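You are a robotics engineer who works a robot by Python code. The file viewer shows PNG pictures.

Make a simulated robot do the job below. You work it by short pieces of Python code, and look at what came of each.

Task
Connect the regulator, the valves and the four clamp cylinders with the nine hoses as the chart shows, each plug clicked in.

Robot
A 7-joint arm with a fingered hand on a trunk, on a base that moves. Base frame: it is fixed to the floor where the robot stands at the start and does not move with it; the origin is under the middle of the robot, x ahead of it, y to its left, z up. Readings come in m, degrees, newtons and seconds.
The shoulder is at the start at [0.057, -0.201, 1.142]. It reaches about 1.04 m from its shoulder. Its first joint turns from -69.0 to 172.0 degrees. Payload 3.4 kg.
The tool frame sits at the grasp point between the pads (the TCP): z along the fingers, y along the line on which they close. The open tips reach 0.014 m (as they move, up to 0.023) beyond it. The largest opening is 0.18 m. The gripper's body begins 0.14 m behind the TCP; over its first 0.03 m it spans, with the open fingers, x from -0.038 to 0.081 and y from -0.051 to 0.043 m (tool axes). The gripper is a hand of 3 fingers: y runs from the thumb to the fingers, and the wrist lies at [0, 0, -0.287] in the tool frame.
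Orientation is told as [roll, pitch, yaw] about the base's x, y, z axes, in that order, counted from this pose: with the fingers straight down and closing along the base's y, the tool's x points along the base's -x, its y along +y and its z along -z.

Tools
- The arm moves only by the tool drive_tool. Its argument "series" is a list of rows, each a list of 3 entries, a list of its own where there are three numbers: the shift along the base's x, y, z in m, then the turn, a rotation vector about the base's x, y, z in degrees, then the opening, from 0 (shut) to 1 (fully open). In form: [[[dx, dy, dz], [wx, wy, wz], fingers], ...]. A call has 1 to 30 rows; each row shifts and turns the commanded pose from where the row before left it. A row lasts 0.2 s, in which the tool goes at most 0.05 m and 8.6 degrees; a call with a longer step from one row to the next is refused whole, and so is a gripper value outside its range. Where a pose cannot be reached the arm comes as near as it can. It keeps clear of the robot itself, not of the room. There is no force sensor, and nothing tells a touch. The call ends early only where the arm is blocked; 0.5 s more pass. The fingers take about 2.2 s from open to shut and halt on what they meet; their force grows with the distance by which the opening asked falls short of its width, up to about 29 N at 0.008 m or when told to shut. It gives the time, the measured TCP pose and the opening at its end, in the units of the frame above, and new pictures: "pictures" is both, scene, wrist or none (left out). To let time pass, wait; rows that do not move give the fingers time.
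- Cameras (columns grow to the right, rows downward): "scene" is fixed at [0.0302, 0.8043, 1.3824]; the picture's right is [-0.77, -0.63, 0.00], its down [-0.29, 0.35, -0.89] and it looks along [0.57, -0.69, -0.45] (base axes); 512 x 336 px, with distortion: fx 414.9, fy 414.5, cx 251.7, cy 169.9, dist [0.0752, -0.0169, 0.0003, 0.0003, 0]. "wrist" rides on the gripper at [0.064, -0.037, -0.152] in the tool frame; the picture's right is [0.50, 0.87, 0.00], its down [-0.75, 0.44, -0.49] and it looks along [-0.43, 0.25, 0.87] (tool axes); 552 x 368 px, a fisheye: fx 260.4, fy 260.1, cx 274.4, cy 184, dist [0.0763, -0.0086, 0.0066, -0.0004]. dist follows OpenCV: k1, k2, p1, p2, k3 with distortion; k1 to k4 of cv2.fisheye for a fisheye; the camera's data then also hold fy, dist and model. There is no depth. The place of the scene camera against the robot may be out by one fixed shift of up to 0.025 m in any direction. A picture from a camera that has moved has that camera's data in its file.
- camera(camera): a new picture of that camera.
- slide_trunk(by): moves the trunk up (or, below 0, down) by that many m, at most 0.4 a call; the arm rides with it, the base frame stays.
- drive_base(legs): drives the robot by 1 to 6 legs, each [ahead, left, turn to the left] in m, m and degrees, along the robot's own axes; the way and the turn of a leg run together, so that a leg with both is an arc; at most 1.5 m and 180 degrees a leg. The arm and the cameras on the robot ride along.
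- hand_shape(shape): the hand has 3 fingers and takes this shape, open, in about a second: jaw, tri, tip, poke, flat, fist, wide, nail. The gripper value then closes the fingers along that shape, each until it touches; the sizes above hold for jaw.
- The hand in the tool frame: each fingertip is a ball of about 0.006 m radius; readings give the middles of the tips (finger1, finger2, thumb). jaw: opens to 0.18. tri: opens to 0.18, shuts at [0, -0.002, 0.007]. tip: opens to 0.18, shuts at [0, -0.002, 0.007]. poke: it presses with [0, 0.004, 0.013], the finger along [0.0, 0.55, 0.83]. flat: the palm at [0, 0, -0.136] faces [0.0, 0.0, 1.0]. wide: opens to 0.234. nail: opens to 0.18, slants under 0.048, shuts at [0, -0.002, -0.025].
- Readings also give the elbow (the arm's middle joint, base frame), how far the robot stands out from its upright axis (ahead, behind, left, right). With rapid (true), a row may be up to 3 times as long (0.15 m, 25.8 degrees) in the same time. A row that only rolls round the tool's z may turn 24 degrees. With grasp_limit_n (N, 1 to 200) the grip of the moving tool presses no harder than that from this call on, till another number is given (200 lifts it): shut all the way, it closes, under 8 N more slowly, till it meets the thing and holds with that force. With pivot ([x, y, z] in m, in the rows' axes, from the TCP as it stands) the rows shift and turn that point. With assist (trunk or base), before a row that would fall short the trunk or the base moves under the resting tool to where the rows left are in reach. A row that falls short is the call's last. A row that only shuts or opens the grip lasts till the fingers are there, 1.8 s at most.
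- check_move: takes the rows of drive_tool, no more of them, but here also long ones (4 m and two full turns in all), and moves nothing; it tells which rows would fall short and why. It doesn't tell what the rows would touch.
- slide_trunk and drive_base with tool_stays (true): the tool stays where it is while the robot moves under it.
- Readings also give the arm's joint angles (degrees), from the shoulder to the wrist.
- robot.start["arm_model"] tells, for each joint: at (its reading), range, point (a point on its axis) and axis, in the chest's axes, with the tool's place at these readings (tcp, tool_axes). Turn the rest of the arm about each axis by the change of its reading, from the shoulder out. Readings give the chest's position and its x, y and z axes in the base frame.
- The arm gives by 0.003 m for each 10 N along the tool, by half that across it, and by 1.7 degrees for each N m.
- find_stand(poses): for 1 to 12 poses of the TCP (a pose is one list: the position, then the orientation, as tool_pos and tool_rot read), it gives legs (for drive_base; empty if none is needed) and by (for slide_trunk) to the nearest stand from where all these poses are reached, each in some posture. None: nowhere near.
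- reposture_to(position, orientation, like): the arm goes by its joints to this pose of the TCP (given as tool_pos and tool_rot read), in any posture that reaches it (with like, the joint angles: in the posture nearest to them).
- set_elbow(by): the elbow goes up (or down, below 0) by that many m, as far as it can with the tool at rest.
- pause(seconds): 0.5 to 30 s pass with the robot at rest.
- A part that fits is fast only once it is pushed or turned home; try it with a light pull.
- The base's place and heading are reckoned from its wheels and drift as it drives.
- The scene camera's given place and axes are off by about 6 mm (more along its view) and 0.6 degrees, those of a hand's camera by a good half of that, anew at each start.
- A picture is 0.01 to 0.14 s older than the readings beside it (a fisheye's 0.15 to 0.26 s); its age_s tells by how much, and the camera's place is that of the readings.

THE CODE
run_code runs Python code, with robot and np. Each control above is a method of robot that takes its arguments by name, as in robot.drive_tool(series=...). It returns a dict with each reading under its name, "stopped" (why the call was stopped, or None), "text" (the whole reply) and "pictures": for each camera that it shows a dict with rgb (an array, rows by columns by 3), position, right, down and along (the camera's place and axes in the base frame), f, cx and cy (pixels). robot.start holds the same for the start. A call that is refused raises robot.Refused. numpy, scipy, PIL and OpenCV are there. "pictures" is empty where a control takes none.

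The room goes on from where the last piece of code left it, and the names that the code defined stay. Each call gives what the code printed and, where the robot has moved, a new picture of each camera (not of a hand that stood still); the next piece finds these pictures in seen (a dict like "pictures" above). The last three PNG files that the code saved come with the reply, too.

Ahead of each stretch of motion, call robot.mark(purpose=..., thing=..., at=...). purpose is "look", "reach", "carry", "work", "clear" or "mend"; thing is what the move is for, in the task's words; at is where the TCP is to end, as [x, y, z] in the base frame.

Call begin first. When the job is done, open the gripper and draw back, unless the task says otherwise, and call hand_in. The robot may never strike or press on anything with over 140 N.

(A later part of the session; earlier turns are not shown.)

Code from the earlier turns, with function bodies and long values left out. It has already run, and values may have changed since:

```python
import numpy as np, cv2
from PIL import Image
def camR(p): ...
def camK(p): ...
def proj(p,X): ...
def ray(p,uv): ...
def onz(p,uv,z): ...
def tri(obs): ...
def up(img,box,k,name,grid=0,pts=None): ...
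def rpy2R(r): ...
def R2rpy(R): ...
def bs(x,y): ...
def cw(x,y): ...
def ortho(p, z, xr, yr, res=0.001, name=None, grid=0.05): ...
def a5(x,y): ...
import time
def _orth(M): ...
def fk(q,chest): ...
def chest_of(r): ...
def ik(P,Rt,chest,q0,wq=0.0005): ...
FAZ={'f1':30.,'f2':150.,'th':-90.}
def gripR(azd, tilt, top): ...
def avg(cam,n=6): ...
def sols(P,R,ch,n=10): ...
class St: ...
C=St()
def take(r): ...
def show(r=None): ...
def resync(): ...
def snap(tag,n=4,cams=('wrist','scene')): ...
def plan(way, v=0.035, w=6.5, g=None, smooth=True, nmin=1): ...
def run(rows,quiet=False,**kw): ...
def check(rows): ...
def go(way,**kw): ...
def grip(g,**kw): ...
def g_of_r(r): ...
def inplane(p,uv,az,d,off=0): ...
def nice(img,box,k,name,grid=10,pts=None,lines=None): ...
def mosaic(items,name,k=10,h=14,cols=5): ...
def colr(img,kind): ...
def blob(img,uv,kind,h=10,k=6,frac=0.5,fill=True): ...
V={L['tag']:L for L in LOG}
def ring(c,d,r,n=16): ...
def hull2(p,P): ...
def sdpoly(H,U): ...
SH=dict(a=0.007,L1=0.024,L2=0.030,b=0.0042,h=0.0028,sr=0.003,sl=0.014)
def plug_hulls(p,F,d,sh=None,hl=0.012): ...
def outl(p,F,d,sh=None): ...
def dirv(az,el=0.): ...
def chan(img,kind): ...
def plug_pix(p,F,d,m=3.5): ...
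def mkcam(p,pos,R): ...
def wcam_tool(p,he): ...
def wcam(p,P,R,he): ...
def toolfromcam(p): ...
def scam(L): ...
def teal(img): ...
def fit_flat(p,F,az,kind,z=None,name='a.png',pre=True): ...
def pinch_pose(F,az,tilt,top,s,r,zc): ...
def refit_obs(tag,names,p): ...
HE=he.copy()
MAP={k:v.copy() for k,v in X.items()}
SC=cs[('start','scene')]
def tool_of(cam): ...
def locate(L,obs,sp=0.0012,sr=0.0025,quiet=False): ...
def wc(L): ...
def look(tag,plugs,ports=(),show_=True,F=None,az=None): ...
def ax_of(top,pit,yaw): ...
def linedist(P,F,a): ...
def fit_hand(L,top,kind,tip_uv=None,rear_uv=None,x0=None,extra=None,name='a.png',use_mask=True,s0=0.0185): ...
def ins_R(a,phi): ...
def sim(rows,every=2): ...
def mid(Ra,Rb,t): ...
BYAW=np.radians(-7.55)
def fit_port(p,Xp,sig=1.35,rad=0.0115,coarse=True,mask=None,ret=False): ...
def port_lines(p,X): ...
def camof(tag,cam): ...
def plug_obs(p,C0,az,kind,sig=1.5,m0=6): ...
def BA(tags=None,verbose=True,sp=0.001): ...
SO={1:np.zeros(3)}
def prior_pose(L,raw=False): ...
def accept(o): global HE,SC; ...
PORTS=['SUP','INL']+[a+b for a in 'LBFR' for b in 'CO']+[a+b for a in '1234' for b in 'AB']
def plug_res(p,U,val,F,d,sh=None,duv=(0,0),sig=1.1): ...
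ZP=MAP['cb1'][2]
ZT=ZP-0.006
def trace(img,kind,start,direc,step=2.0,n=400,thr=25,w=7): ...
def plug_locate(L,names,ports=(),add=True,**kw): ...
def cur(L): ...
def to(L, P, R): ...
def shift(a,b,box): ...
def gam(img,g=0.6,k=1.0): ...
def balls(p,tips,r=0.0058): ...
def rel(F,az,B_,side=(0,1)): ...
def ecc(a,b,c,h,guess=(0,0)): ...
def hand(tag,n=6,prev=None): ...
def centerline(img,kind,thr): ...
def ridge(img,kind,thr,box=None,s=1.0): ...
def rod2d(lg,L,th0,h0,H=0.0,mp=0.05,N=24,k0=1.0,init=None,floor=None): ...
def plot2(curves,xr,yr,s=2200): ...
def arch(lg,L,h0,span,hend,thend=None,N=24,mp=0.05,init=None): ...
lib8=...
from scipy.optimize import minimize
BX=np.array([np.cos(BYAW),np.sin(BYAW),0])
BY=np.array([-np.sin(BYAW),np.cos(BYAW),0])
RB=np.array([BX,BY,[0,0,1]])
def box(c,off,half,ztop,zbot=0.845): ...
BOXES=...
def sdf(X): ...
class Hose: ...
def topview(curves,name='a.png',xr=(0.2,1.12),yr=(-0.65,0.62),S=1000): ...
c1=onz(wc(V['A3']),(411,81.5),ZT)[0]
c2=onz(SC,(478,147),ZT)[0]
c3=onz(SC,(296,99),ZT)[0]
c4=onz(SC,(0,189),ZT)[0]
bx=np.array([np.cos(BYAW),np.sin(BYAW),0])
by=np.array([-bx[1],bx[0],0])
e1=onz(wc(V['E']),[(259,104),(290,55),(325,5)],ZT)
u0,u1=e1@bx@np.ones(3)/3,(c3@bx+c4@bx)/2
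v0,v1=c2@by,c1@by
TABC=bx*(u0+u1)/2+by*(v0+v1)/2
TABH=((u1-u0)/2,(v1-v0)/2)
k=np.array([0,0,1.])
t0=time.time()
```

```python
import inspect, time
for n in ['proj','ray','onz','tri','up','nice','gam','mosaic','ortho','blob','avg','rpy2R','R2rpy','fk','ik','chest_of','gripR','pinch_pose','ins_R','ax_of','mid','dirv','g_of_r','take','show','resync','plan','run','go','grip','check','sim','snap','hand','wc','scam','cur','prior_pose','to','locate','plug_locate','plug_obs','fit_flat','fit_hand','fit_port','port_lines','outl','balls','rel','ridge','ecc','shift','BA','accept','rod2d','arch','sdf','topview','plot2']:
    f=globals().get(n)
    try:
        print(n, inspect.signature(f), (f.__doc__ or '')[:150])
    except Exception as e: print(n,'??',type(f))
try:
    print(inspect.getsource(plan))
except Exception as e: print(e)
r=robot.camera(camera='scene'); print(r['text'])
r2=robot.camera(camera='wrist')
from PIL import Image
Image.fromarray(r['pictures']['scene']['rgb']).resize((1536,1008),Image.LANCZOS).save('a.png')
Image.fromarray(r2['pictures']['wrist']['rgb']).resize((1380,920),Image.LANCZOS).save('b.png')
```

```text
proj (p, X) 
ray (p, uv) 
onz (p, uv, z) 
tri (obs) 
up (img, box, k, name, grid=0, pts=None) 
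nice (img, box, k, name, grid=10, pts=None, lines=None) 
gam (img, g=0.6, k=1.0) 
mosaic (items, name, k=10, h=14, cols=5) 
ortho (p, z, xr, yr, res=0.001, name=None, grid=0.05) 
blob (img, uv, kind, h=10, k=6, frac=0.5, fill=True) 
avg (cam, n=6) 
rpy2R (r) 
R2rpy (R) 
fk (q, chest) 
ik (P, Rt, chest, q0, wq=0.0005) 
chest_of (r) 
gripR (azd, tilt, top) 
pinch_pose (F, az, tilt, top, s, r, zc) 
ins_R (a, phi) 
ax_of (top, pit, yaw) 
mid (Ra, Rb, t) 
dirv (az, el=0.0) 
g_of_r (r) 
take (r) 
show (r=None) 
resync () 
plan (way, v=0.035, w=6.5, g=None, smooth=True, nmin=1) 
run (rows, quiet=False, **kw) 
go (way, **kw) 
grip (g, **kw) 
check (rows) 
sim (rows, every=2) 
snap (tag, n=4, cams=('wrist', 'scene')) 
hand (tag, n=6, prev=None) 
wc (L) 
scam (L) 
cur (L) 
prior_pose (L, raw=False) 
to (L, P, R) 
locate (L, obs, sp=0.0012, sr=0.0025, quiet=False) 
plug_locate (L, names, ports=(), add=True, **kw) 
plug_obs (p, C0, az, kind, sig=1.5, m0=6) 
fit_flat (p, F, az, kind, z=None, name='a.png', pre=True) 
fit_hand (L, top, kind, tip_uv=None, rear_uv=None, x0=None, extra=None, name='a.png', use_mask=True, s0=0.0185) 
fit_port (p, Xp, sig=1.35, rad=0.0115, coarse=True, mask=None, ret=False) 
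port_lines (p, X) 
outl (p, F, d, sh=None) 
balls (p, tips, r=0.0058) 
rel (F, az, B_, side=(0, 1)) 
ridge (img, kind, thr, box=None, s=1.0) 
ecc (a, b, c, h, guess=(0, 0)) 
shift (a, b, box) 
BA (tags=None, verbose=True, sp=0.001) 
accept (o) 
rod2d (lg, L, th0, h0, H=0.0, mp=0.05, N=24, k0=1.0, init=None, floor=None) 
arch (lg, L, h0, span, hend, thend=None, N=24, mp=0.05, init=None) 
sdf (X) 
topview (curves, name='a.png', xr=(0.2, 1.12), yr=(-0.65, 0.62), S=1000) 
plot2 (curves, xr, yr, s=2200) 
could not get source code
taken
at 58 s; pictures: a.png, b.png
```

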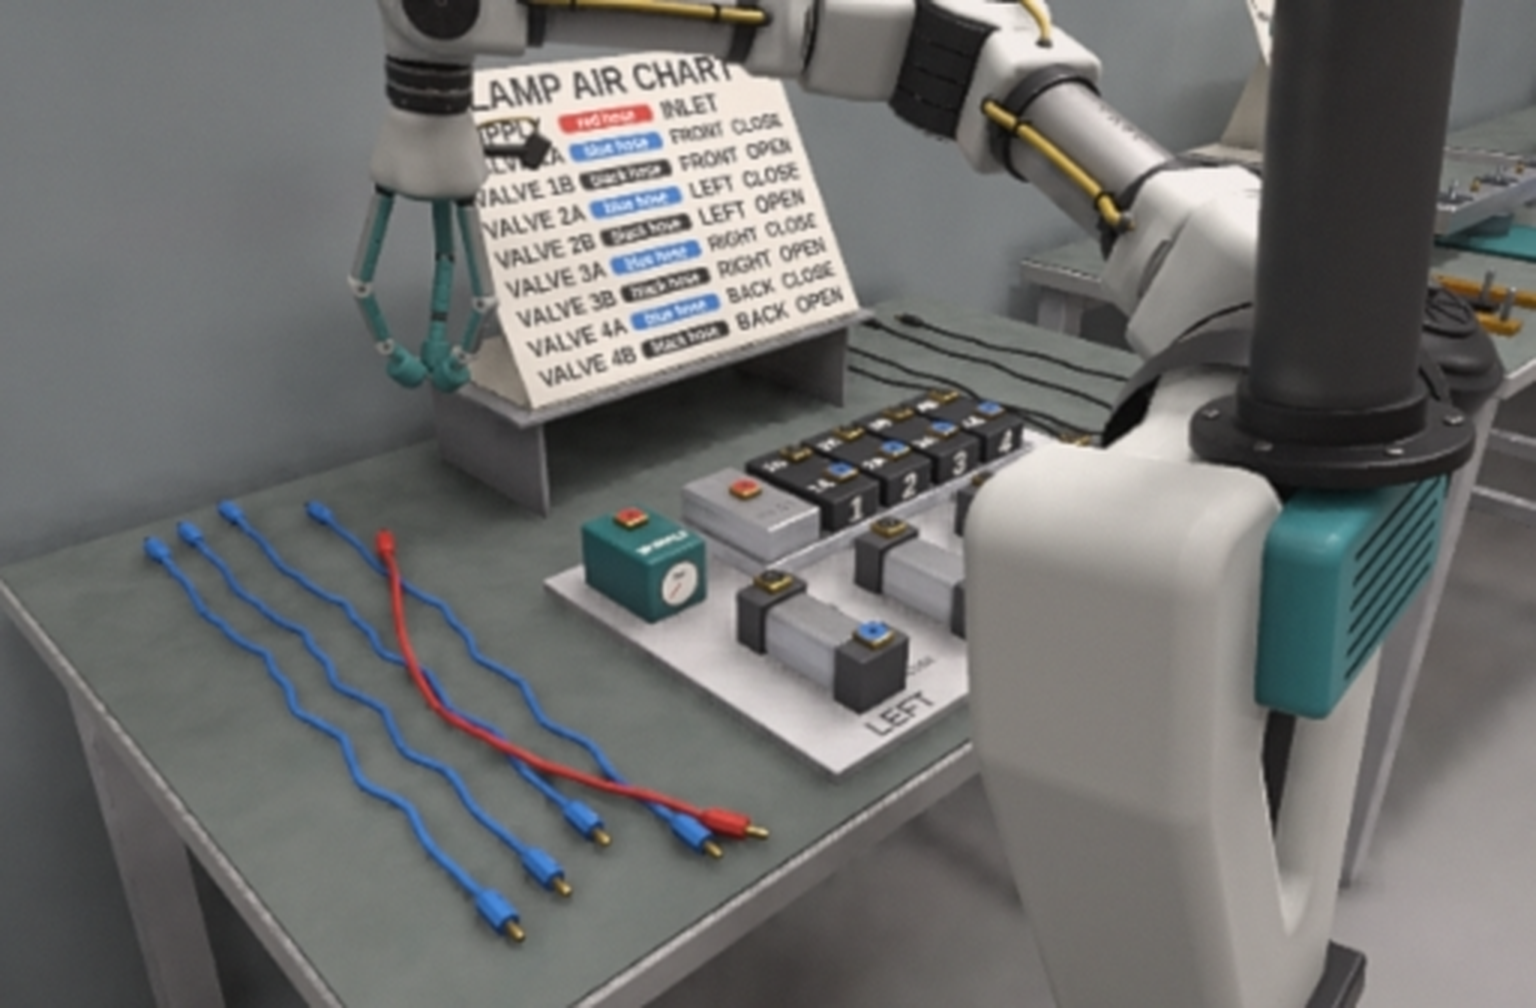

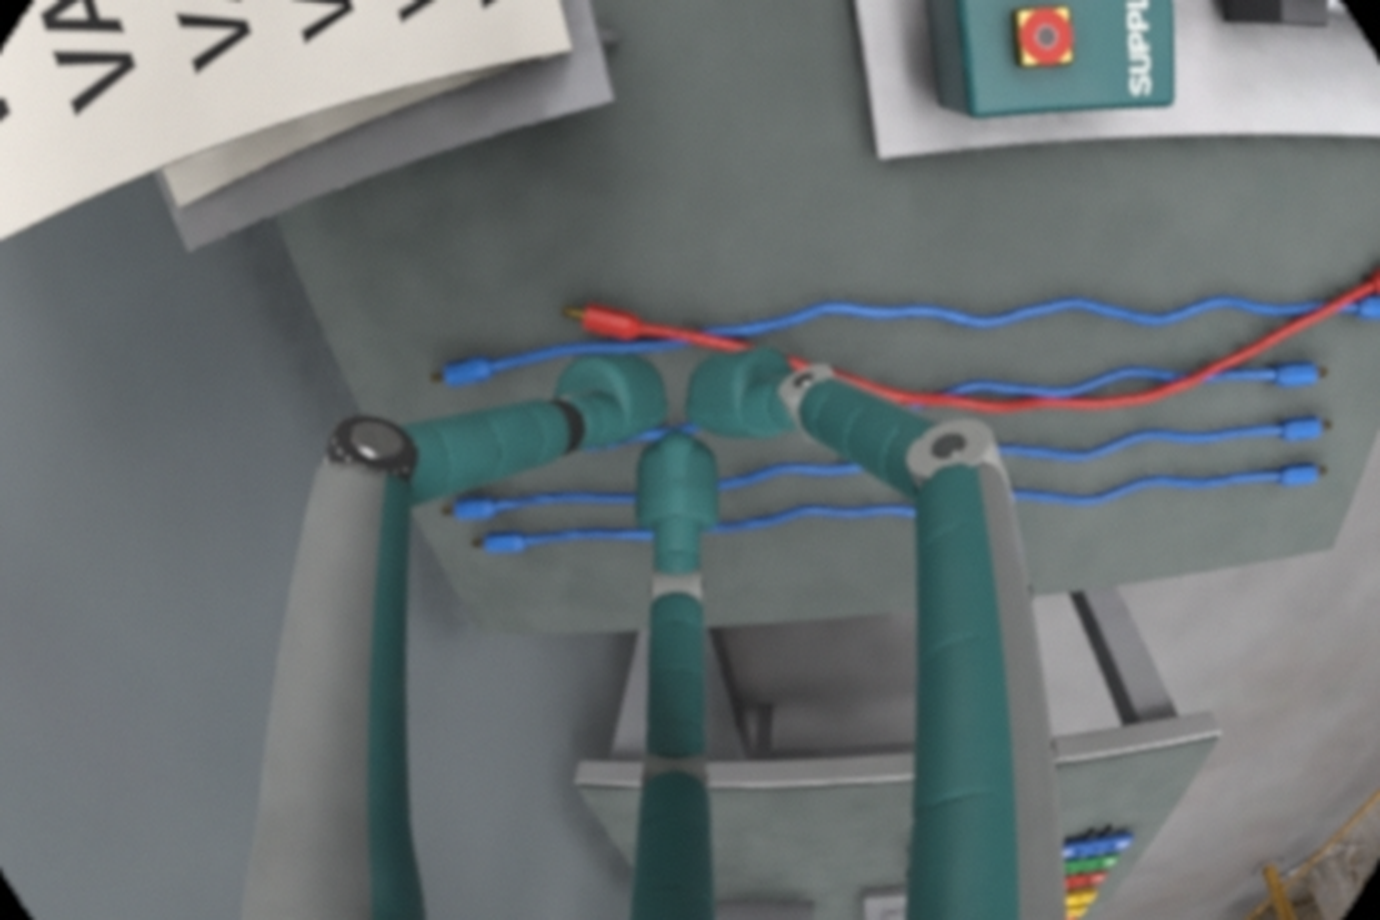

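```python
import dis,io
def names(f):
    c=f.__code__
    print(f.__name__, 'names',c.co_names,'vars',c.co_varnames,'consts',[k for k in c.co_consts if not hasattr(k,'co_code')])
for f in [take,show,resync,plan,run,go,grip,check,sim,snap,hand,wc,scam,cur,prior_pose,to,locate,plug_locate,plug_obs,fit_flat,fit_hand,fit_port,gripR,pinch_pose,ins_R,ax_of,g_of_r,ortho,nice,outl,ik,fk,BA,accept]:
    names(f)
print(list(V.keys()))
k=list(V.keys())[-1]; print({a:(type(b).__name__) for a,b in V[k].items()})
print('HE',HE,'SC',SC,'SO',SO)
print('SH',SH)
```

```text
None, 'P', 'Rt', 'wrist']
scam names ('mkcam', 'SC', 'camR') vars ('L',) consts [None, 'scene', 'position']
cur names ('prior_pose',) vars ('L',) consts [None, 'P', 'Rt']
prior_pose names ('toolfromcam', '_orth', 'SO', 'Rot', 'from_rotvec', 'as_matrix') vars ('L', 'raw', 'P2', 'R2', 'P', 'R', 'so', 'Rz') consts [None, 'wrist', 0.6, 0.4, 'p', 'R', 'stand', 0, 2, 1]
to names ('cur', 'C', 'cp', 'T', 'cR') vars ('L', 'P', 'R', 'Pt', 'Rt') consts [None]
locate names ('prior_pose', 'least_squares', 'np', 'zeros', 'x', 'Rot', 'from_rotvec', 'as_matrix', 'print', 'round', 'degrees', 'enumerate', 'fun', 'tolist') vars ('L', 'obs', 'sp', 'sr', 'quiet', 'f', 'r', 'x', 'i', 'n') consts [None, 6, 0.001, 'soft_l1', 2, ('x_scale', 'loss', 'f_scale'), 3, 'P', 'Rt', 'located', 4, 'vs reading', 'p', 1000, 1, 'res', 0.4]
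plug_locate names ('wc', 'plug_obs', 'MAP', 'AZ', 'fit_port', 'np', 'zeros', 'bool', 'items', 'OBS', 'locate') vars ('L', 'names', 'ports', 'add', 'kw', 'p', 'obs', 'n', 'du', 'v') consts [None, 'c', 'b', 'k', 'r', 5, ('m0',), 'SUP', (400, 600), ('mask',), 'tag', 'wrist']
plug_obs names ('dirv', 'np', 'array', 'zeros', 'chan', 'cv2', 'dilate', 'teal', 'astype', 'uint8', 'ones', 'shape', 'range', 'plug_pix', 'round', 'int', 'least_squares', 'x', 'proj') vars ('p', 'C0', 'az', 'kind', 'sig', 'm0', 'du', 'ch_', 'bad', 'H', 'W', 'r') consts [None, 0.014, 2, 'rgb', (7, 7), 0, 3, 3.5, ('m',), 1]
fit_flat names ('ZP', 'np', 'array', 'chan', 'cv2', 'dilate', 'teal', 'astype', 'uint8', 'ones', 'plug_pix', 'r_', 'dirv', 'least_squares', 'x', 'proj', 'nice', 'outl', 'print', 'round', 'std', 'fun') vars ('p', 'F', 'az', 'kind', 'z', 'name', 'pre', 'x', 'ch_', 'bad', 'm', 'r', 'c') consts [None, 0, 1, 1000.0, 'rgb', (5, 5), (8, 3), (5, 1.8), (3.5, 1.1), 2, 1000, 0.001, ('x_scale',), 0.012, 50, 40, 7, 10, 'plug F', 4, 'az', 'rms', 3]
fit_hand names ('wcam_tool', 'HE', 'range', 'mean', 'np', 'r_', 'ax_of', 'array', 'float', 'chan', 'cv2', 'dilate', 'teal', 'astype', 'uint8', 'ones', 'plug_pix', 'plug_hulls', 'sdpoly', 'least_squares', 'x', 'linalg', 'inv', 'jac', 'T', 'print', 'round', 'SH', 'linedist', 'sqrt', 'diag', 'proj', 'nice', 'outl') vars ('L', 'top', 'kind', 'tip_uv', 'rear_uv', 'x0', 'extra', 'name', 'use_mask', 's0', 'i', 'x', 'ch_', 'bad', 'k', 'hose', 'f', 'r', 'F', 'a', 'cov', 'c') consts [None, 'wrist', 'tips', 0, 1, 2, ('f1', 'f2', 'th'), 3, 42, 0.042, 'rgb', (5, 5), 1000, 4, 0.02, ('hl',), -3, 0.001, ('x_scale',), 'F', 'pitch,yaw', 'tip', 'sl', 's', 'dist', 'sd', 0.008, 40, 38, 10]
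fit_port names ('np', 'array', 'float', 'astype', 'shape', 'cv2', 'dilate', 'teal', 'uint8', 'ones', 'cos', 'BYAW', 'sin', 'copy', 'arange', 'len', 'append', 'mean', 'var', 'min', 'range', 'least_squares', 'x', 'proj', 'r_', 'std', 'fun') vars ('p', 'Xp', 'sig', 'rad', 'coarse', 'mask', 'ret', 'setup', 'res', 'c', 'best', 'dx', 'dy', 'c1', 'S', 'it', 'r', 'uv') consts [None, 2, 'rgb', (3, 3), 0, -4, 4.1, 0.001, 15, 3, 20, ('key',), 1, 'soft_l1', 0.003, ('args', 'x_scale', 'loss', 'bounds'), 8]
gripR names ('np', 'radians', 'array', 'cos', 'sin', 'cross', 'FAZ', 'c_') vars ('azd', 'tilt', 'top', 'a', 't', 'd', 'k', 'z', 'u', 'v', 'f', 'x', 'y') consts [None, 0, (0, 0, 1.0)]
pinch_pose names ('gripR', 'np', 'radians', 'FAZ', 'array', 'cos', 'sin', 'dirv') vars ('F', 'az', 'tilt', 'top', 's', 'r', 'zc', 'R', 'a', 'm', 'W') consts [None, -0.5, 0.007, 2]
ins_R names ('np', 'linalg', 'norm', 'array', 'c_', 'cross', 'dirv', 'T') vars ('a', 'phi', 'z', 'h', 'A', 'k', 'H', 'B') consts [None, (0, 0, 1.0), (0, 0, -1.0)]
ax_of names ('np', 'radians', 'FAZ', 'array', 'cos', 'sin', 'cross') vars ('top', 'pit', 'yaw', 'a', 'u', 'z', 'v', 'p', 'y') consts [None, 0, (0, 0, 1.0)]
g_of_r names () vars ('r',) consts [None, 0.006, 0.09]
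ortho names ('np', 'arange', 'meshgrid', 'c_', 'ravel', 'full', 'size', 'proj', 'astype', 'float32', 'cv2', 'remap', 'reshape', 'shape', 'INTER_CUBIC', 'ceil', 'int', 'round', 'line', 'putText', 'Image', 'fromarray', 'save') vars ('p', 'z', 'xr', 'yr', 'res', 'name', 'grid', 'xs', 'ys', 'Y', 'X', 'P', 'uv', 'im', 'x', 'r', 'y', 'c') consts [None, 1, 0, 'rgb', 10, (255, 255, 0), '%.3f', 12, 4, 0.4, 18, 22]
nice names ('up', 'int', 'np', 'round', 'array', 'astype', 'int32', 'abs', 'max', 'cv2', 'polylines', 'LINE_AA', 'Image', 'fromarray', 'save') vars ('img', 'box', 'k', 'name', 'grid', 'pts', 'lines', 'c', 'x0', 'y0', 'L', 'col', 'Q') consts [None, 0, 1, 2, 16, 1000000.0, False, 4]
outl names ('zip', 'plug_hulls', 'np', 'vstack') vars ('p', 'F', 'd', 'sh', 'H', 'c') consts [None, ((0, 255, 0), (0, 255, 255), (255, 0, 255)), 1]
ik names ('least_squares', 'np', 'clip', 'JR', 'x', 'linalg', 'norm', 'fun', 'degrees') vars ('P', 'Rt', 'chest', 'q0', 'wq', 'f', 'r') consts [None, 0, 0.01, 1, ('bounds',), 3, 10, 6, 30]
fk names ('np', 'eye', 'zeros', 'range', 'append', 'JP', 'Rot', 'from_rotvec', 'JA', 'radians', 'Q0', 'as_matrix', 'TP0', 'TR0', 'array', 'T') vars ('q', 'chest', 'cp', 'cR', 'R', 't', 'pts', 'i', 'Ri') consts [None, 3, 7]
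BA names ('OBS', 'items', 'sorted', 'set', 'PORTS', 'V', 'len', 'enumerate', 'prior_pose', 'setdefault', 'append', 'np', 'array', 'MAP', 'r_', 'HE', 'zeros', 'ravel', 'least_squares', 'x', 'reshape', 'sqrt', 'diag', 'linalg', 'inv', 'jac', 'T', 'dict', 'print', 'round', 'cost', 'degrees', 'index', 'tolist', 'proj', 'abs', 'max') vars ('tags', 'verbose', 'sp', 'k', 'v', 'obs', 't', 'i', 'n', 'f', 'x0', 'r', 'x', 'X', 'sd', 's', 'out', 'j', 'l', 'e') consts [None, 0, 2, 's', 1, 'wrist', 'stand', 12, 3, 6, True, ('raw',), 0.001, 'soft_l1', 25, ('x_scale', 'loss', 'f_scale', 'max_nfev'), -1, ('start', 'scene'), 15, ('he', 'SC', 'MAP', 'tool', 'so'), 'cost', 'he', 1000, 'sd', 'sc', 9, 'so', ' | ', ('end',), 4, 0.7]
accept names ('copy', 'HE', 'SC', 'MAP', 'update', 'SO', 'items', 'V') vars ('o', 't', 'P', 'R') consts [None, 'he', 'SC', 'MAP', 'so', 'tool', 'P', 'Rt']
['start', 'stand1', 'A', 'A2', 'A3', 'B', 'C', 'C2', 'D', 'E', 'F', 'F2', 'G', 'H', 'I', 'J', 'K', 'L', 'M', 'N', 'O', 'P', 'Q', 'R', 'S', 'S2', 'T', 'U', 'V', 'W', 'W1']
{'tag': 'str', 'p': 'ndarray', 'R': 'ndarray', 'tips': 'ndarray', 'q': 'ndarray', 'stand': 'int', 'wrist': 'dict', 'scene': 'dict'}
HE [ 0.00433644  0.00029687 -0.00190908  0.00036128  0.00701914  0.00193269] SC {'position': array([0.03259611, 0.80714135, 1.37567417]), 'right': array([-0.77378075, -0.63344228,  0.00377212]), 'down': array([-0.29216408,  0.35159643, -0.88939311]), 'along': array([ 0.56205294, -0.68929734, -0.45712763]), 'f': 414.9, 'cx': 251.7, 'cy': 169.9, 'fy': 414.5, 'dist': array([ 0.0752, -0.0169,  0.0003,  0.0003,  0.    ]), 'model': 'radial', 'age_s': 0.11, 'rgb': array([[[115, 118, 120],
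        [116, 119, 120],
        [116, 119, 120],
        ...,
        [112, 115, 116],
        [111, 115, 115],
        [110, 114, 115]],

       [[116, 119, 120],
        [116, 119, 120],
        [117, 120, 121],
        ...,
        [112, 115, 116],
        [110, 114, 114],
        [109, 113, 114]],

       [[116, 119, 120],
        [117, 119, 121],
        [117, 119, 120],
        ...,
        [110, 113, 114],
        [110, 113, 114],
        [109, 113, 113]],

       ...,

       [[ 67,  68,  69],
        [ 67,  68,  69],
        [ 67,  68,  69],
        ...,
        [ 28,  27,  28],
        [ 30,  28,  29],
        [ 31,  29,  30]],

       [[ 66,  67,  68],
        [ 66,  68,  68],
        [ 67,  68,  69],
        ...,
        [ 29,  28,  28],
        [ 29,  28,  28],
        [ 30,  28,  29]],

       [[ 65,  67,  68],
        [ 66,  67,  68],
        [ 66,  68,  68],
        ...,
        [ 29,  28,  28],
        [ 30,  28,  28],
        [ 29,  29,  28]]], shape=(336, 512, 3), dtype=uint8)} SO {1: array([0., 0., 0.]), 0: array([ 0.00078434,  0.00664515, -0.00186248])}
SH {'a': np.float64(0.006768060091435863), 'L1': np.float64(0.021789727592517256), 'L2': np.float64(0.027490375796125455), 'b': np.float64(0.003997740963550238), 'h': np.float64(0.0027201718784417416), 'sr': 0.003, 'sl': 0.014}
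at 58 s; pictures: none, as the robot has not moved
```

```python
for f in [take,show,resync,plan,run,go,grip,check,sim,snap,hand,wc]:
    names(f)
print(FAZ)
print(gripR(0,50,'th').round(3))
print(pinch_pose(np.array([0,0,ZP]),0,50,'th',0.017,0.0135,ZT+0.0055))
print(ax_of('th',30,0), ins_R(ax_of('th',30,0),0).round(3))
print([a for a in dir(C) if not a.startswith('_')]); print(C.p,C.cp,C.g,C.tips, C.stand)
```

```text
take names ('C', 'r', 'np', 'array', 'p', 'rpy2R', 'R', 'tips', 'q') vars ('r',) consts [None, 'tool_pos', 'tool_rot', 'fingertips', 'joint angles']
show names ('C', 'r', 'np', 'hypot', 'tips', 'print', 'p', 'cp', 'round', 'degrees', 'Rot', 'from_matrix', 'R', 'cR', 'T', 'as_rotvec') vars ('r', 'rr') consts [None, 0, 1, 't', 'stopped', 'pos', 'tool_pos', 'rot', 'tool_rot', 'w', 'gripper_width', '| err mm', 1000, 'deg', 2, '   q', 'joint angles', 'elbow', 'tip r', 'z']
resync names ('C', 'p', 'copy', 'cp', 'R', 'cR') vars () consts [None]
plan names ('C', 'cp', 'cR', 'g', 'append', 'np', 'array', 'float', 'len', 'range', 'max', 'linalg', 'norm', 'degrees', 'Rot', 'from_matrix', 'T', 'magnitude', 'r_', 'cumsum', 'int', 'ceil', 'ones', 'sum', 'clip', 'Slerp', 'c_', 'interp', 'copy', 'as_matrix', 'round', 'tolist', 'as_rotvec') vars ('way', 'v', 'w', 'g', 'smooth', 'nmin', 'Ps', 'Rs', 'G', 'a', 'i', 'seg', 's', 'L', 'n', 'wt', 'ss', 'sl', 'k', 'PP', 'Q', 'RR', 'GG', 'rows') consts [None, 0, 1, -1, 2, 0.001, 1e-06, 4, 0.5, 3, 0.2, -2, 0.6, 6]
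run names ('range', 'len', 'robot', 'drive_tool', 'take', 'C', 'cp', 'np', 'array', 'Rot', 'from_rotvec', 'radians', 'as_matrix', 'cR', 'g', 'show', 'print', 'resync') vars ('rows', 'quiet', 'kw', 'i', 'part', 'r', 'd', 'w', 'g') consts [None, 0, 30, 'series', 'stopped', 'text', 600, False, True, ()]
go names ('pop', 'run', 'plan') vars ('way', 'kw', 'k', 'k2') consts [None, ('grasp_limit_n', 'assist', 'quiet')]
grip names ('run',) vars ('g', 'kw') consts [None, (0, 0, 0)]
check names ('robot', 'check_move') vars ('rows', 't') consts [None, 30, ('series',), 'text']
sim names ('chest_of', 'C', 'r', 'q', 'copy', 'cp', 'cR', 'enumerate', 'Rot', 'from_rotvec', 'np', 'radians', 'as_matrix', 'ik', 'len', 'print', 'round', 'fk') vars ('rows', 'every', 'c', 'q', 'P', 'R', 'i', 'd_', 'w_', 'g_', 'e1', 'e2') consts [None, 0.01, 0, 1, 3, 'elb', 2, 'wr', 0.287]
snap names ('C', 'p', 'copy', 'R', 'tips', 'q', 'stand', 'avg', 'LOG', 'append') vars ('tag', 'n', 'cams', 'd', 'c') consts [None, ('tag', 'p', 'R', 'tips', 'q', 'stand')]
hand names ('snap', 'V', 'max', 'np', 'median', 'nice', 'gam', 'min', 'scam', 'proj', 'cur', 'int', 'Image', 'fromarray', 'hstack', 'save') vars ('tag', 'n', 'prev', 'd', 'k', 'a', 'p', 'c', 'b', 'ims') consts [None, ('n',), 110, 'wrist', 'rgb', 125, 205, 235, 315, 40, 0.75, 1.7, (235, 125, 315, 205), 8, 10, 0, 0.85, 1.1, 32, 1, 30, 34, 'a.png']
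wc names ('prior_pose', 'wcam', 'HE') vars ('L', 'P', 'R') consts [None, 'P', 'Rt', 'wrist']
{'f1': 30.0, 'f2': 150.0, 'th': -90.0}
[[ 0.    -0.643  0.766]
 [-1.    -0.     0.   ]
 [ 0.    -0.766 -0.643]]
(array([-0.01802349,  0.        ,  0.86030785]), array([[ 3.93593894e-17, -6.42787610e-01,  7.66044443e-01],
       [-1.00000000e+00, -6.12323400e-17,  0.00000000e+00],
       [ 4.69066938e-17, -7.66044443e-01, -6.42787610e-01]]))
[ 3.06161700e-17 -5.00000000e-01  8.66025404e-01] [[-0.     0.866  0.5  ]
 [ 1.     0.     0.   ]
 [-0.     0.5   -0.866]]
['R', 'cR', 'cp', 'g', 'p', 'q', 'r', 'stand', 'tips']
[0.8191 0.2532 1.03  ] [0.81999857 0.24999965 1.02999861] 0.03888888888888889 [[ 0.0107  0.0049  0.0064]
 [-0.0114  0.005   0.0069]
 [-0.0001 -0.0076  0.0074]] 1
at 58 s; pictures: none, as the robot has not moved
```

```python
L=snap('X',n=6); V['X']=L
plug_locate(L,[],ports=('SUP',),add=False)
p=wc(L)
ortho(p,ZP,(0.35,1.1),(0.15,0.55),res=0.0006,name='b.png')
o=fit_flat(p,np.array([0.875,0.275,ZP]),-30,'r',name='a.png'); print(o)
ortho(scam(L),ZP,(0.3,1.1),(0.15,0.6),res=0.0007,name='c.png')
print([k for k in MAP]); print(BOXES)
```

```text
located [0.817  0.2534 1.0298] vs reading [-2.1  0.2 -0.2] [ 0.    0.07 -0.04] res {'SUP': [0.2, 0.0]}
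plug F [0.8989 0.265  0.8511] az -31.3 rms 0.131
(array([0.89886221, 0.26504089, 0.85113754]), np.float64(-31.27776926503076))
['SUP', 'INL', 'LC', 'BC', 'FC', 'RC', '1A', '2A', '3A', '4A', 'cr', 'cb1', 'cb2', 'cb3', 'cb4', 'cor', 'cor2', 'LO', 'BO', 'FO', 'RO', '1B', '2B', '3B', '4B', 'cfb1', 'cfb2', 'cfb3', 'cfb4']
[(array([ 0.68296269, -0.02953318,  0.6975    ]), array([0.34654042, 0.5809853 , 0.1475    ])), (array([ 1.12563186, -0.08820473,  1.05      ]), array([0.1 , 1.  , 0.55])), (array([ 0.52638402, -0.02387551,  0.849     ]), array([0.168, 0.28 , 0.004])), (array([0.64167017, 0.19262864, 0.8795    ]), array([0.045 , 0.029 , 0.0345])), (array([0.62873377, 0.07976438, 0.876     ]), array([0.055, 0.029, 0.031])), (array([0.47906406, 0.1853105 , 0.874     ]), array([0.066, 0.022, 0.029])), (array([0.46171786, 0.05743499, 0.874     ]), array([0.066, 0.022, 0.029])), (array([ 0.44438674, -0.0704562 ,  0.874     ]), array([0.066, 0.022, 0.029])), (array([ 0.4270852 , -0.19834722,  0.874     ]), array([0.066, 0.022, 0.029])), (array([0.61923609, 0.01122746, 0.876     ]), array([0.052, 0.029, 0.031])), (array([ 0.60988328, -0.05798275,  0.876     ]), array([0.052, 0.029, 0.031])), (array([ 0.60051678, -0.12720523,  0.876     ]), array([0.052, 0.029, 0.031])), (array([ 0.59110794, -0.19644518,  0.876     ]), array([0.052, 0.029, 0.031])), (array([ 0.88122696, -0.06523186,  0.953     ]), array([0.1  , 0.22 , 0.003])), (array([0.91000032, 0.12384907, 0.8975    ]), array([0.085 , 0.003 , 0.0525])), (array([ 0.85902048, -0.26078719,  0.8975    ]), array([0.085 , 0.003 , 0.0525])), (array([ 0.9136814 , -0.06603308,  1.025     ]), array([0.06 , 0.2  , 0.075]))]
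at 58 s; pictures: b.png, a.png, c.png
```

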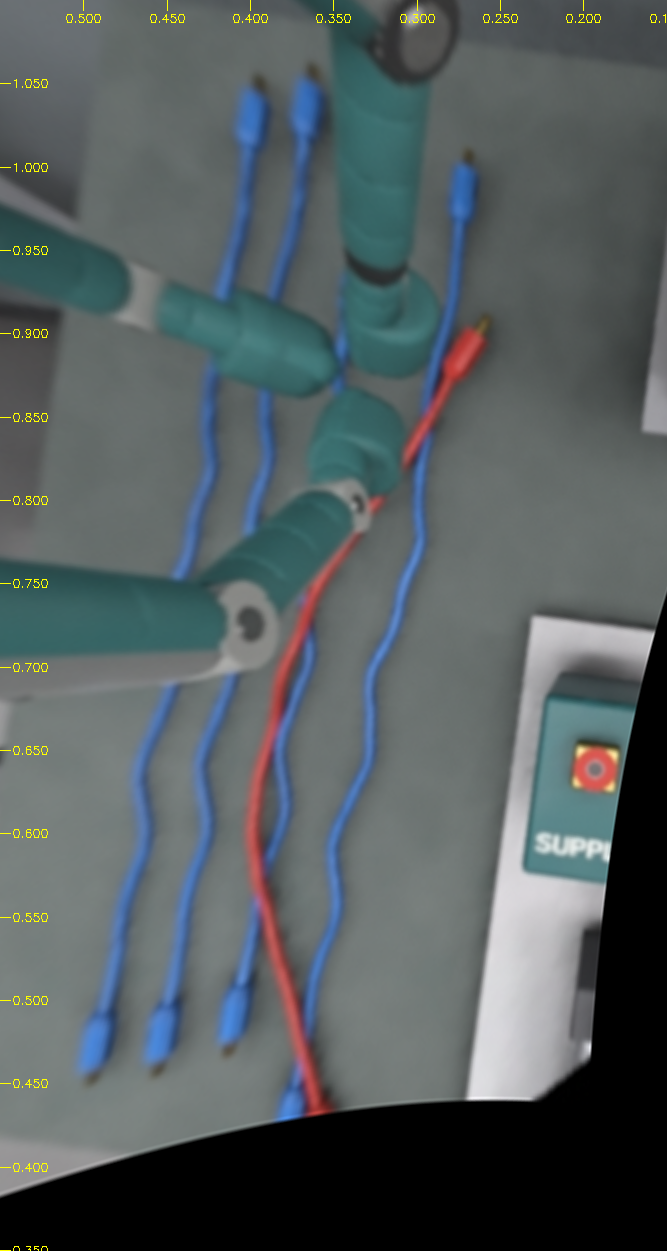

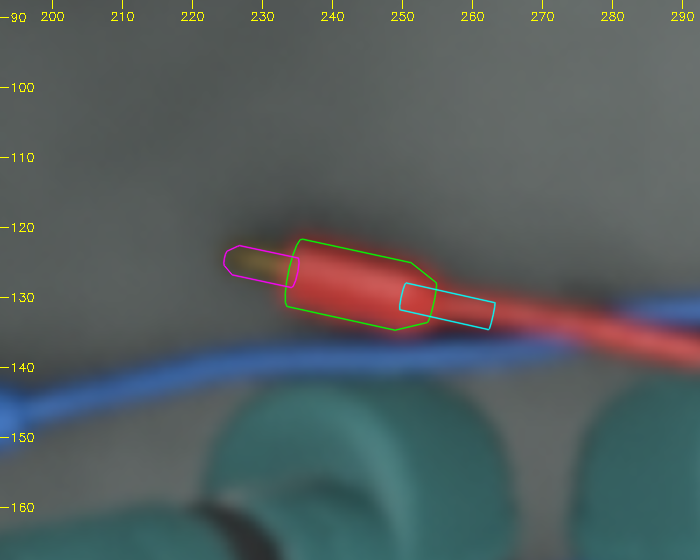

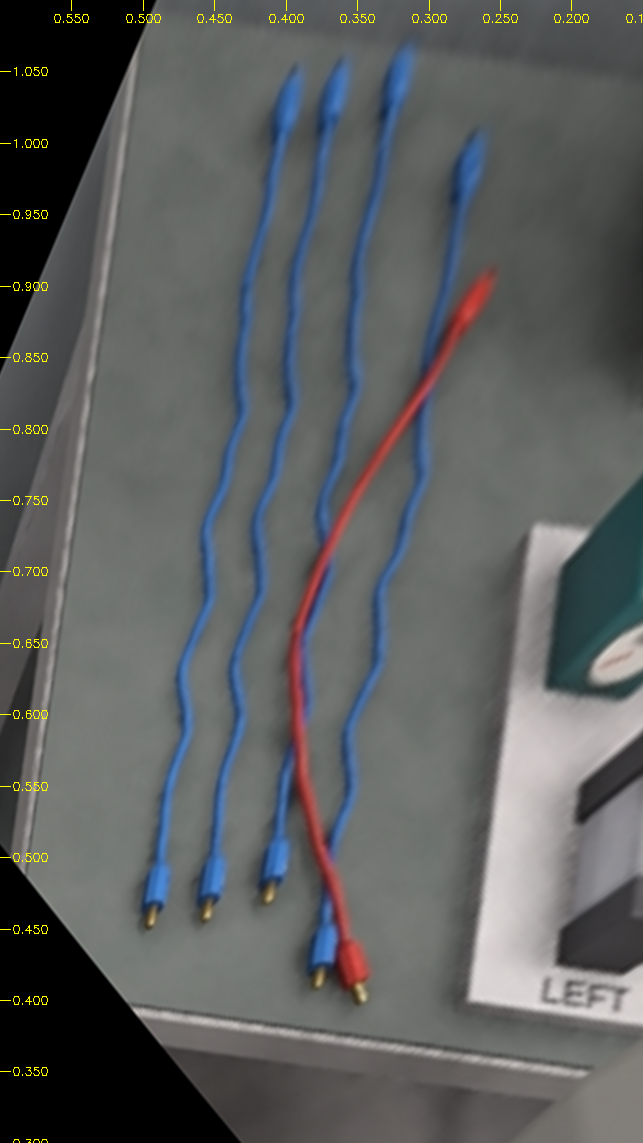

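```python
F,az=o
UP=np.array([0,0,1.0])
P0,R0=pinch_pose(F,az-3,45,'th',0.016,0.017,ZT+0.013)
Pc,Rc=to(L,P0+UP*0.03,R0)
rows=plan([(Pc,Rc,g_of_r(0.017))])
rows+= [[[0,0,0],[0,0,0],rows[-1][2]]]
print(len(rows)); check(rows)
robot.mark(purpose='mend',thing='red hose plug',at=P0.round(3).tolist())
run(rows,grasp_limit_n=200)
L=snap('Y',n=6); V['Y']=L
o2=fit_flat(wc(L),F,az,'r',name='a.png')
ortho(wc(L),ZP,(0.82,0.98),(0.2,0.36),res=0.0002,name='b.png',grid=0.02)
```

```text
9
t 60.2 stopped None pos [0.8888, 0.2739, 0.8986] rot [-45.1, -0.4, 56.0] w 0.0209 | err mm [-0.7  3.8 -0.7] deg [-41.11 -22.37  52.7 ]
   q [110.2, 16.9, -119.5, 95.5, 57.9, -82.8, -59.5] elbow [0.541, 0.0826, 1.2129] tip r [18.3 17.  17.6] z [7.6 8.  7.1]
plug F [0.9469 0.2898 0.8511] az 22.7 rms 0.245
at 60 s; pictures: scene, wrist, a.png, b.png
```

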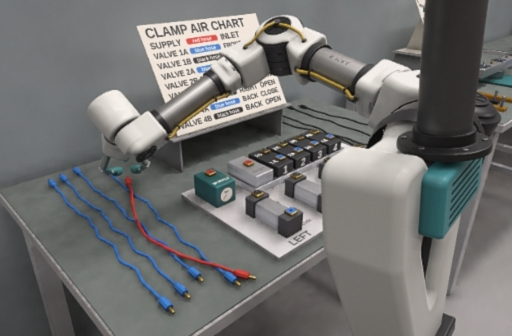

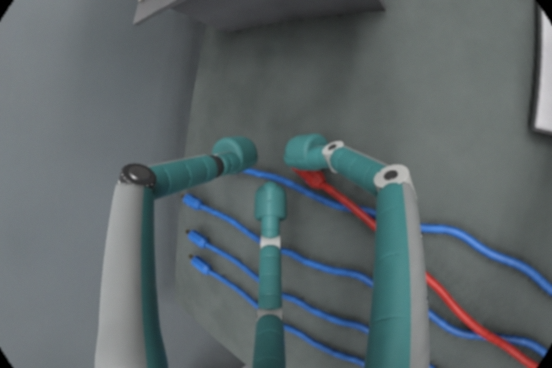

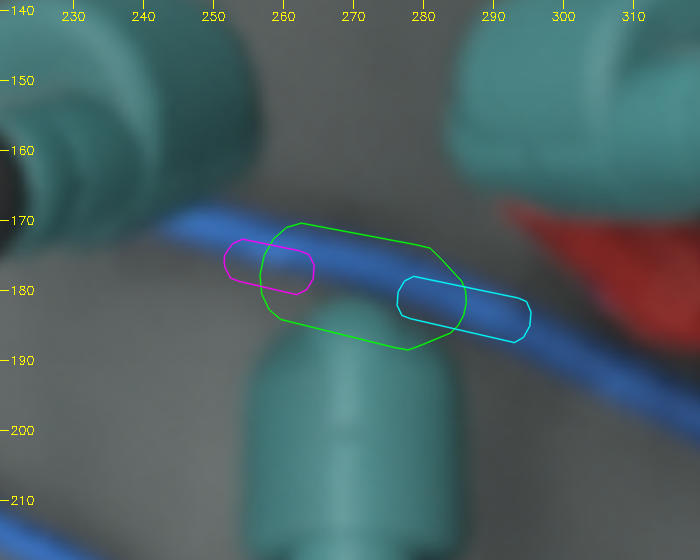

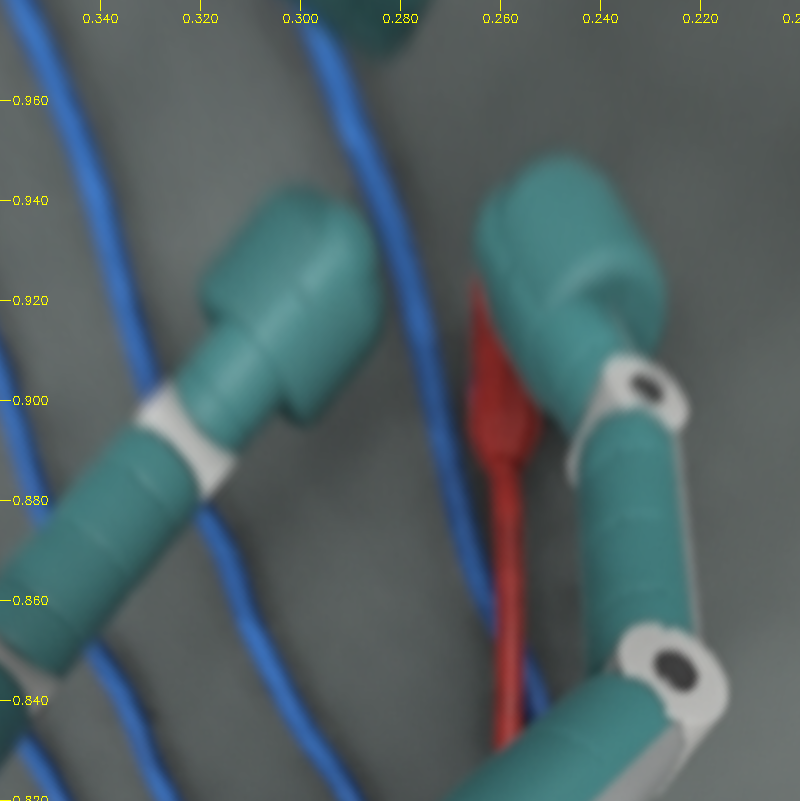

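```python
import types
def allnames(c):
    s=set(c.co_names)
    for k in c.co_consts:
        if hasattr(k,'co_names'): s|=allnames(k)
    return s
def loads(c):
    s={i.argval for i in dis.get_instructions(c) if i.opname=='LOAD_GLOBAL'}
    for k in c.co_consts:
        if hasattr(k,'co_names'): s|=loads(k)
    return s
G_=globals(); used={}
for n_,f_ in list(G_.items()):
    if isinstance(f_,types.FunctionType) and f_.__globals__ is G_:
        for g_ in loads(f_.__code__):
            if g_ in G_ and not isinstance(G_[g_],(types.FunctionType,types.ModuleType,type)): used.setdefault(g_,[]).append(n_)
print({k_:v_[:3] for k_,v_ in used.items()})
R0=np.diag([-1.,1,-1])
take(C.r); show()
L=snap('Y',n=6); V['Y']=L
o2=fit_flat(wc(L),o[0],o[1],'r',name='a.png')
ortho(wc(L),ZP,(0.82,0.98),(0.2,0.36),res=0.0002,name='b.png',grid=0.02)
```

```text
{'R0': ['rpy2R', 'R2rpy'], 'JA': ['fk'], 'TR0': ['fk'], 'TP0': ['fk'], 'Q0': ['fk'], 'JP': ['fk'], 'JR': ['ik', 'sols'], 'FAZ': ['gripR', 'pinch_pose', 'ax_of'], 'robot': ['avg', 'run', 'check'], 'rng': ['sols'], 'C': ['take', 'show', 'resync'], 'LOG': ['snap'], 'SH': ['plug_hulls', 'fit_hand'], 'erf': ['plug_res', 'fit_port'], 'RM0': ['wcam_tool', 'toolfromcam'], 'TM0': ['wcam_tool'], 'OBS': ['BA', 'refit_obs', 'look'], 'AZ': ['BA', 'refit_obs', 'plug_locate'], 'PORTS': ['BA', 'topview'], 'HE': ['BA', 'wc', 'f'], 'FT2': ['BA'], 'S0': ['BA'], 'V': ['BA', 'look', 'hand'], 'MAP': ['BA', 'refit_obs', 'locate'], 'W0': ['BA'], 'SC': ['scam'], 'ZP': ['fit_flat'], 'SO': ['prior_pose', 'accept'], 'BYAW': ['fit_port'], 'CS': ['camof'], 'BX': ['box', 'topview'], 'BY': ['box', 'topview'], 'RB': ['sdf'], 'BOXES': ['sdf', 'topview']}
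t 60.2 stopped None pos [0.8888, 0.2739, 0.8986] rot [-45.1, -0.4, 56.0] w 0.0209 | err mm [-0.7  3.8 -0.7] deg [ 0.32 -0.3   0.14]
   q [110.2, 16.9, -119.5, 95.5, 57.9, -82.8, -59.5] elbow [0.541, 0.0826, 1.2129] tip r [18.3 17.  17.6] z [7.6 8.  7.1]
plug F [0.8995 0.2669 0.8511] az -32.2 rms 0.106
at 60 s; pictures: a.png, b.png
```

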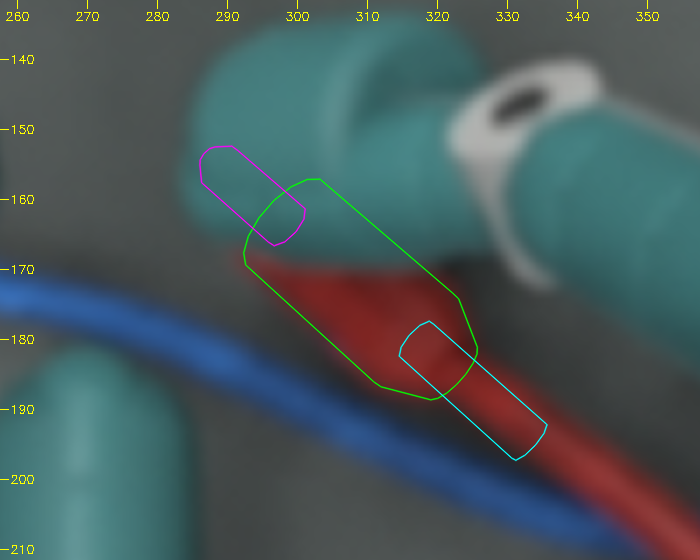

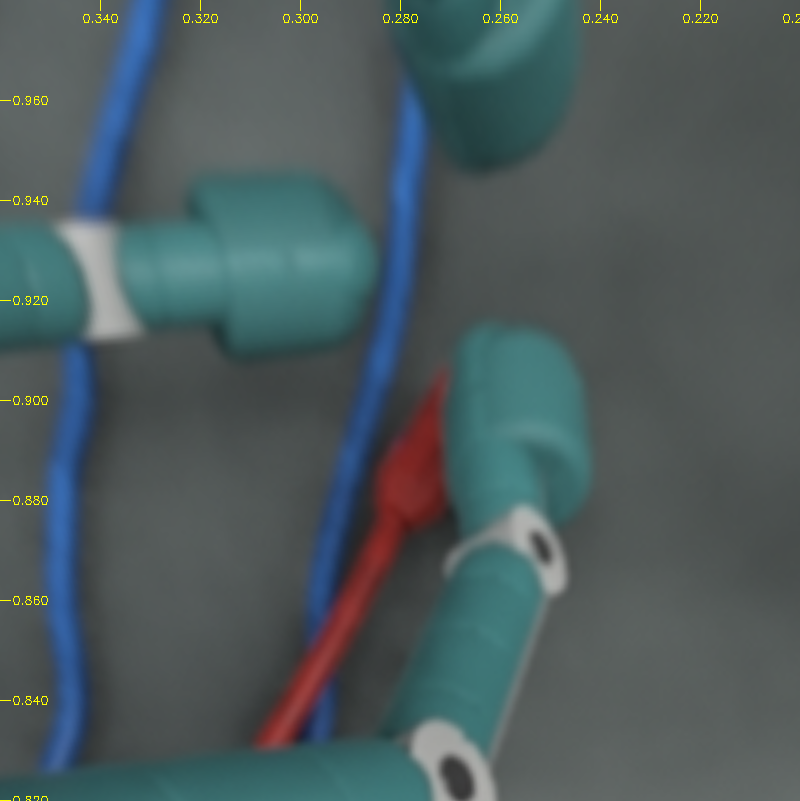

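```python
F,az=o2
nL=dirv(az+90)
way=[]
for off,z,da,tl in [(0.002,0.018,-2,45),(0.000,0.0135,-2,45),(-0.008,0.012,-3,45),(-0.030,0.0068,-8,46)]:
    P_,R_=pinch_pose(F+nL*off,az+da,tl,'th',0.016,0.017,ZT+z)
    way.append(to(L,P_,R_))
rows=plan(way,v=0.014)
rows+= [[[0,0,0],[0,0,0],rows[-1][2]]]
print(len(rows))
run(rows)
L=snap('Z',n=6); V['Z']=L
o3=fit_flat(wc(L),F-nL*0.027,az-8,'r',name='a.png')
ortho(wc(L),ZP,(0.80,0.96),(0.18,0.34),res=0.0002,name='b.png',grid=0.02)
Pt,Rt=cur(L); tw=Pt+L['tips']@Rt.T
for t_ in tw: d_=t_-o3[0]; print('s',-d_@dirv(o3[1])*1e3,'lat',d_@dirv(o3[1]+90)*1e3,'z',(t_[2]-ZT)*1e3)
```

```text
7
t 61.8 stopped None pos [0.8706, 0.2481, 0.8648] rot [-46.0, 0.2, 49.7] w 0.0208 | err mm [0.1 0.3 0.4] deg [ 0.11 -0.21  0.03]
   q [108.3, 16.6, -121.9, 96.2, 57.8, -86.1, -52.7] elbow [0.5432, 0.0864, 1.1984] tip r [18.3 17.  17.6] z [7.6 8.  7.1]
plug F [0.881  0.2407 0.8511] az -50.3 rms 0.12
s 9.542830247411793 lat -18.15465972398231 z 8.265076870407452
s 14.164450876187649 lat 12.610500584236114 z 8.339467550536828
s -5.145103396805666 lat 1.6812295675008613 z 27.45757804349802
at 62 s; pictures: scene, wrist, a.png, b.png
```

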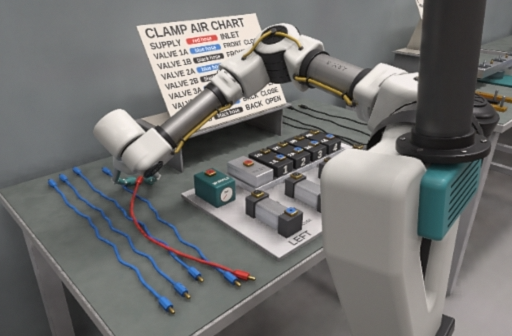

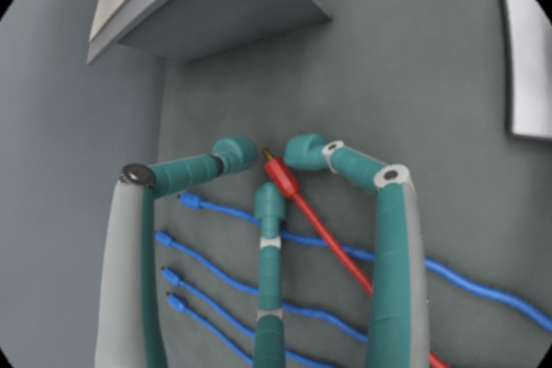

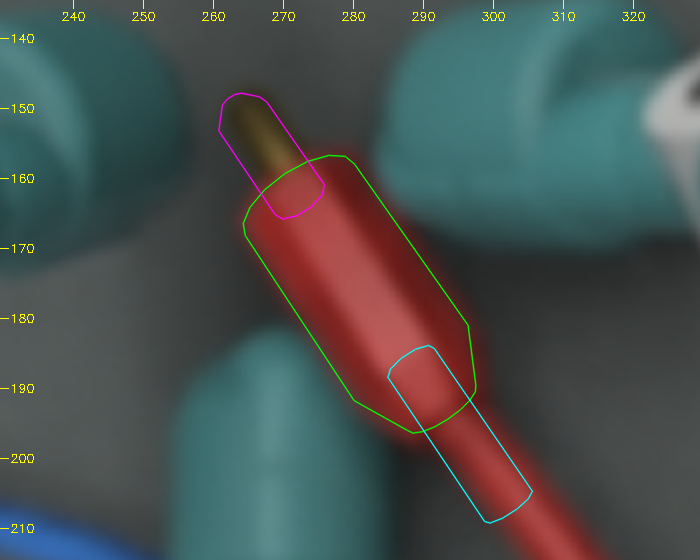

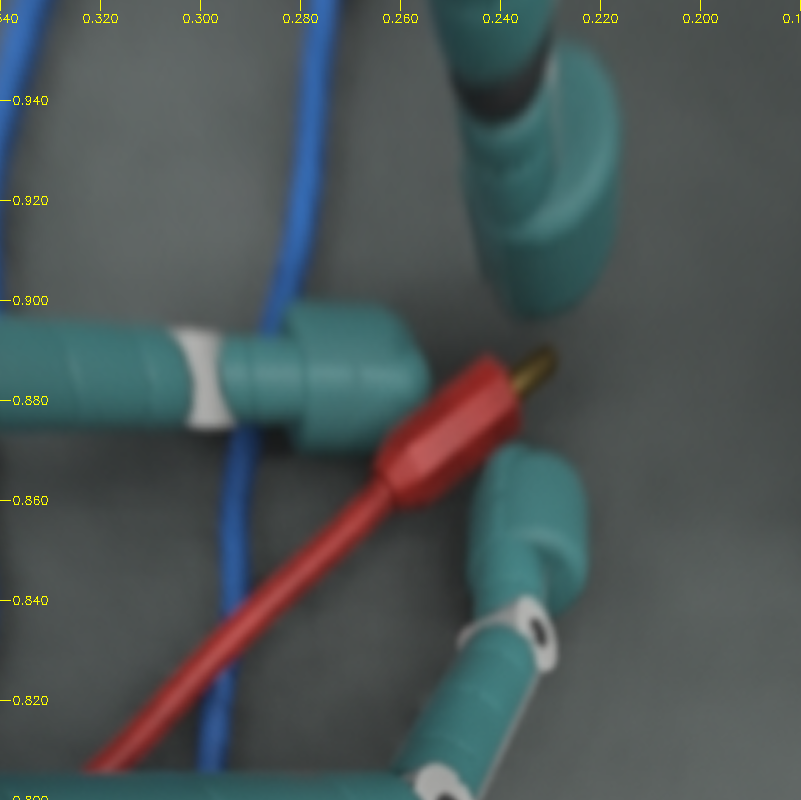

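```python
F,az=o3
gw=lambda w:w/0.18
P_,R_=pinch_pose(F+dirv(az+90)*0.001,az+2,52,'th',0.016,0.0138,ZT+0.0050)
Pc,Rc=to(L,P_,R_)
rows=plan([(Pc,Rc,gw(0.0185))],v=0.006,w=4,nmin=3)
rows+=[[[0,0,0],[0,0,0],gw(w_)] for w_ in (0.0145,0.0104,0.0104)]
robot.mark(purpose='reach',thing='red hose plug',at=P_.round(3).tolist())
run(rows)
hand('Z2',prev=L)
print(C.tips*1e3)
```

```text
t 64.8 stopped None pos [0.867, 0.255, 0.8587] rot [-52.2, -0.1, 41.6] w 0.009 | err mm [-1.9  1.4 -0.8] deg [-0.08 -0.39 -0.09]
   q [105.6, 10.2, -122.9, 90.4, 58.2, -93.6, -45.3] elbow [0.5518, 0.1302, 1.1835] tip r [9.8 7.3 2.2] z [4.6 6.  3.1]
Traceback (most recent call last):
  File "code73", line 10, in <module>
    hand('Z2',prev=L)
    ~~~~^^^^^^^^^^^^^
  File "code54", line 9, in hand
    if prev: ims=[nice(gam(V[prev]['wrist']['rgb'],0.75,min(k,1.7)),(235,125,315,205),8,None,10)]+ims
                           ~^^^^^^
TypeError: unhashable type: 'dict'
at 65 s; pictures: scene, wrist
```

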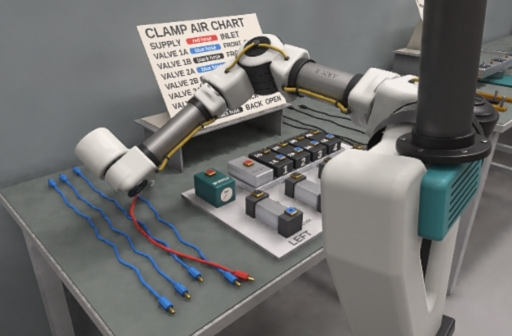

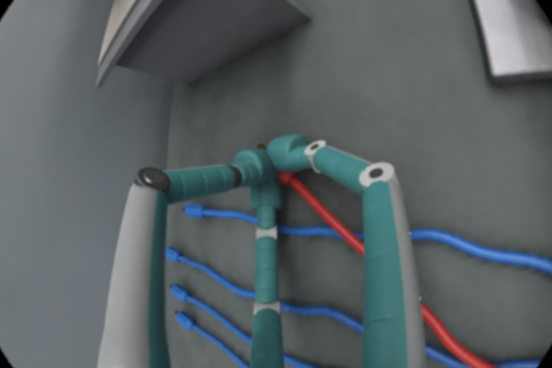

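```python
hand('Z3',prev='Z')
print(C.tips*1e3); print(C.r['text'])
```

```text
[[ 9.5 -2.3  4.6]
 [-7.2  1.1  6. ]
 [ 0.  -2.2  3.1]]
t: 64.8
tool_pos: [0.867, 0.255, 0.8587]
tool_rot: [-52.2, -0.1, 41.6]
gripper_width: 0.009
shape: jaw
fingertips: [[0.0095, -0.0023, 0.0046], [-0.0072, 0.0011, 0.006], [0.0, -0.0022, 0.0031]]
joint angles: [105.6, 10.2, -122.9, 90.4, 58.2, -93.6, -45.3]
elbow: [0.5518, 0.1302, 1.1835]
joints allow a turn about the tool's z of: [290.0, -130.0]
trunk travel left (down, up): [-0.25, 0.292]
robot x, y, heading: [0.1109, 0.3701, 0.5]
stands out: [0.775, 0.278, 0.258, 0.322]
chest position: [0.1523, 0.3665, 1.1421]
chest axes: [[0.9918, 0.0063, -0.128], [-0.0061, 1.0, 0.0021], [0.128, -0.0013, 0.9918]]
at 65 s; pictures: a.png
```

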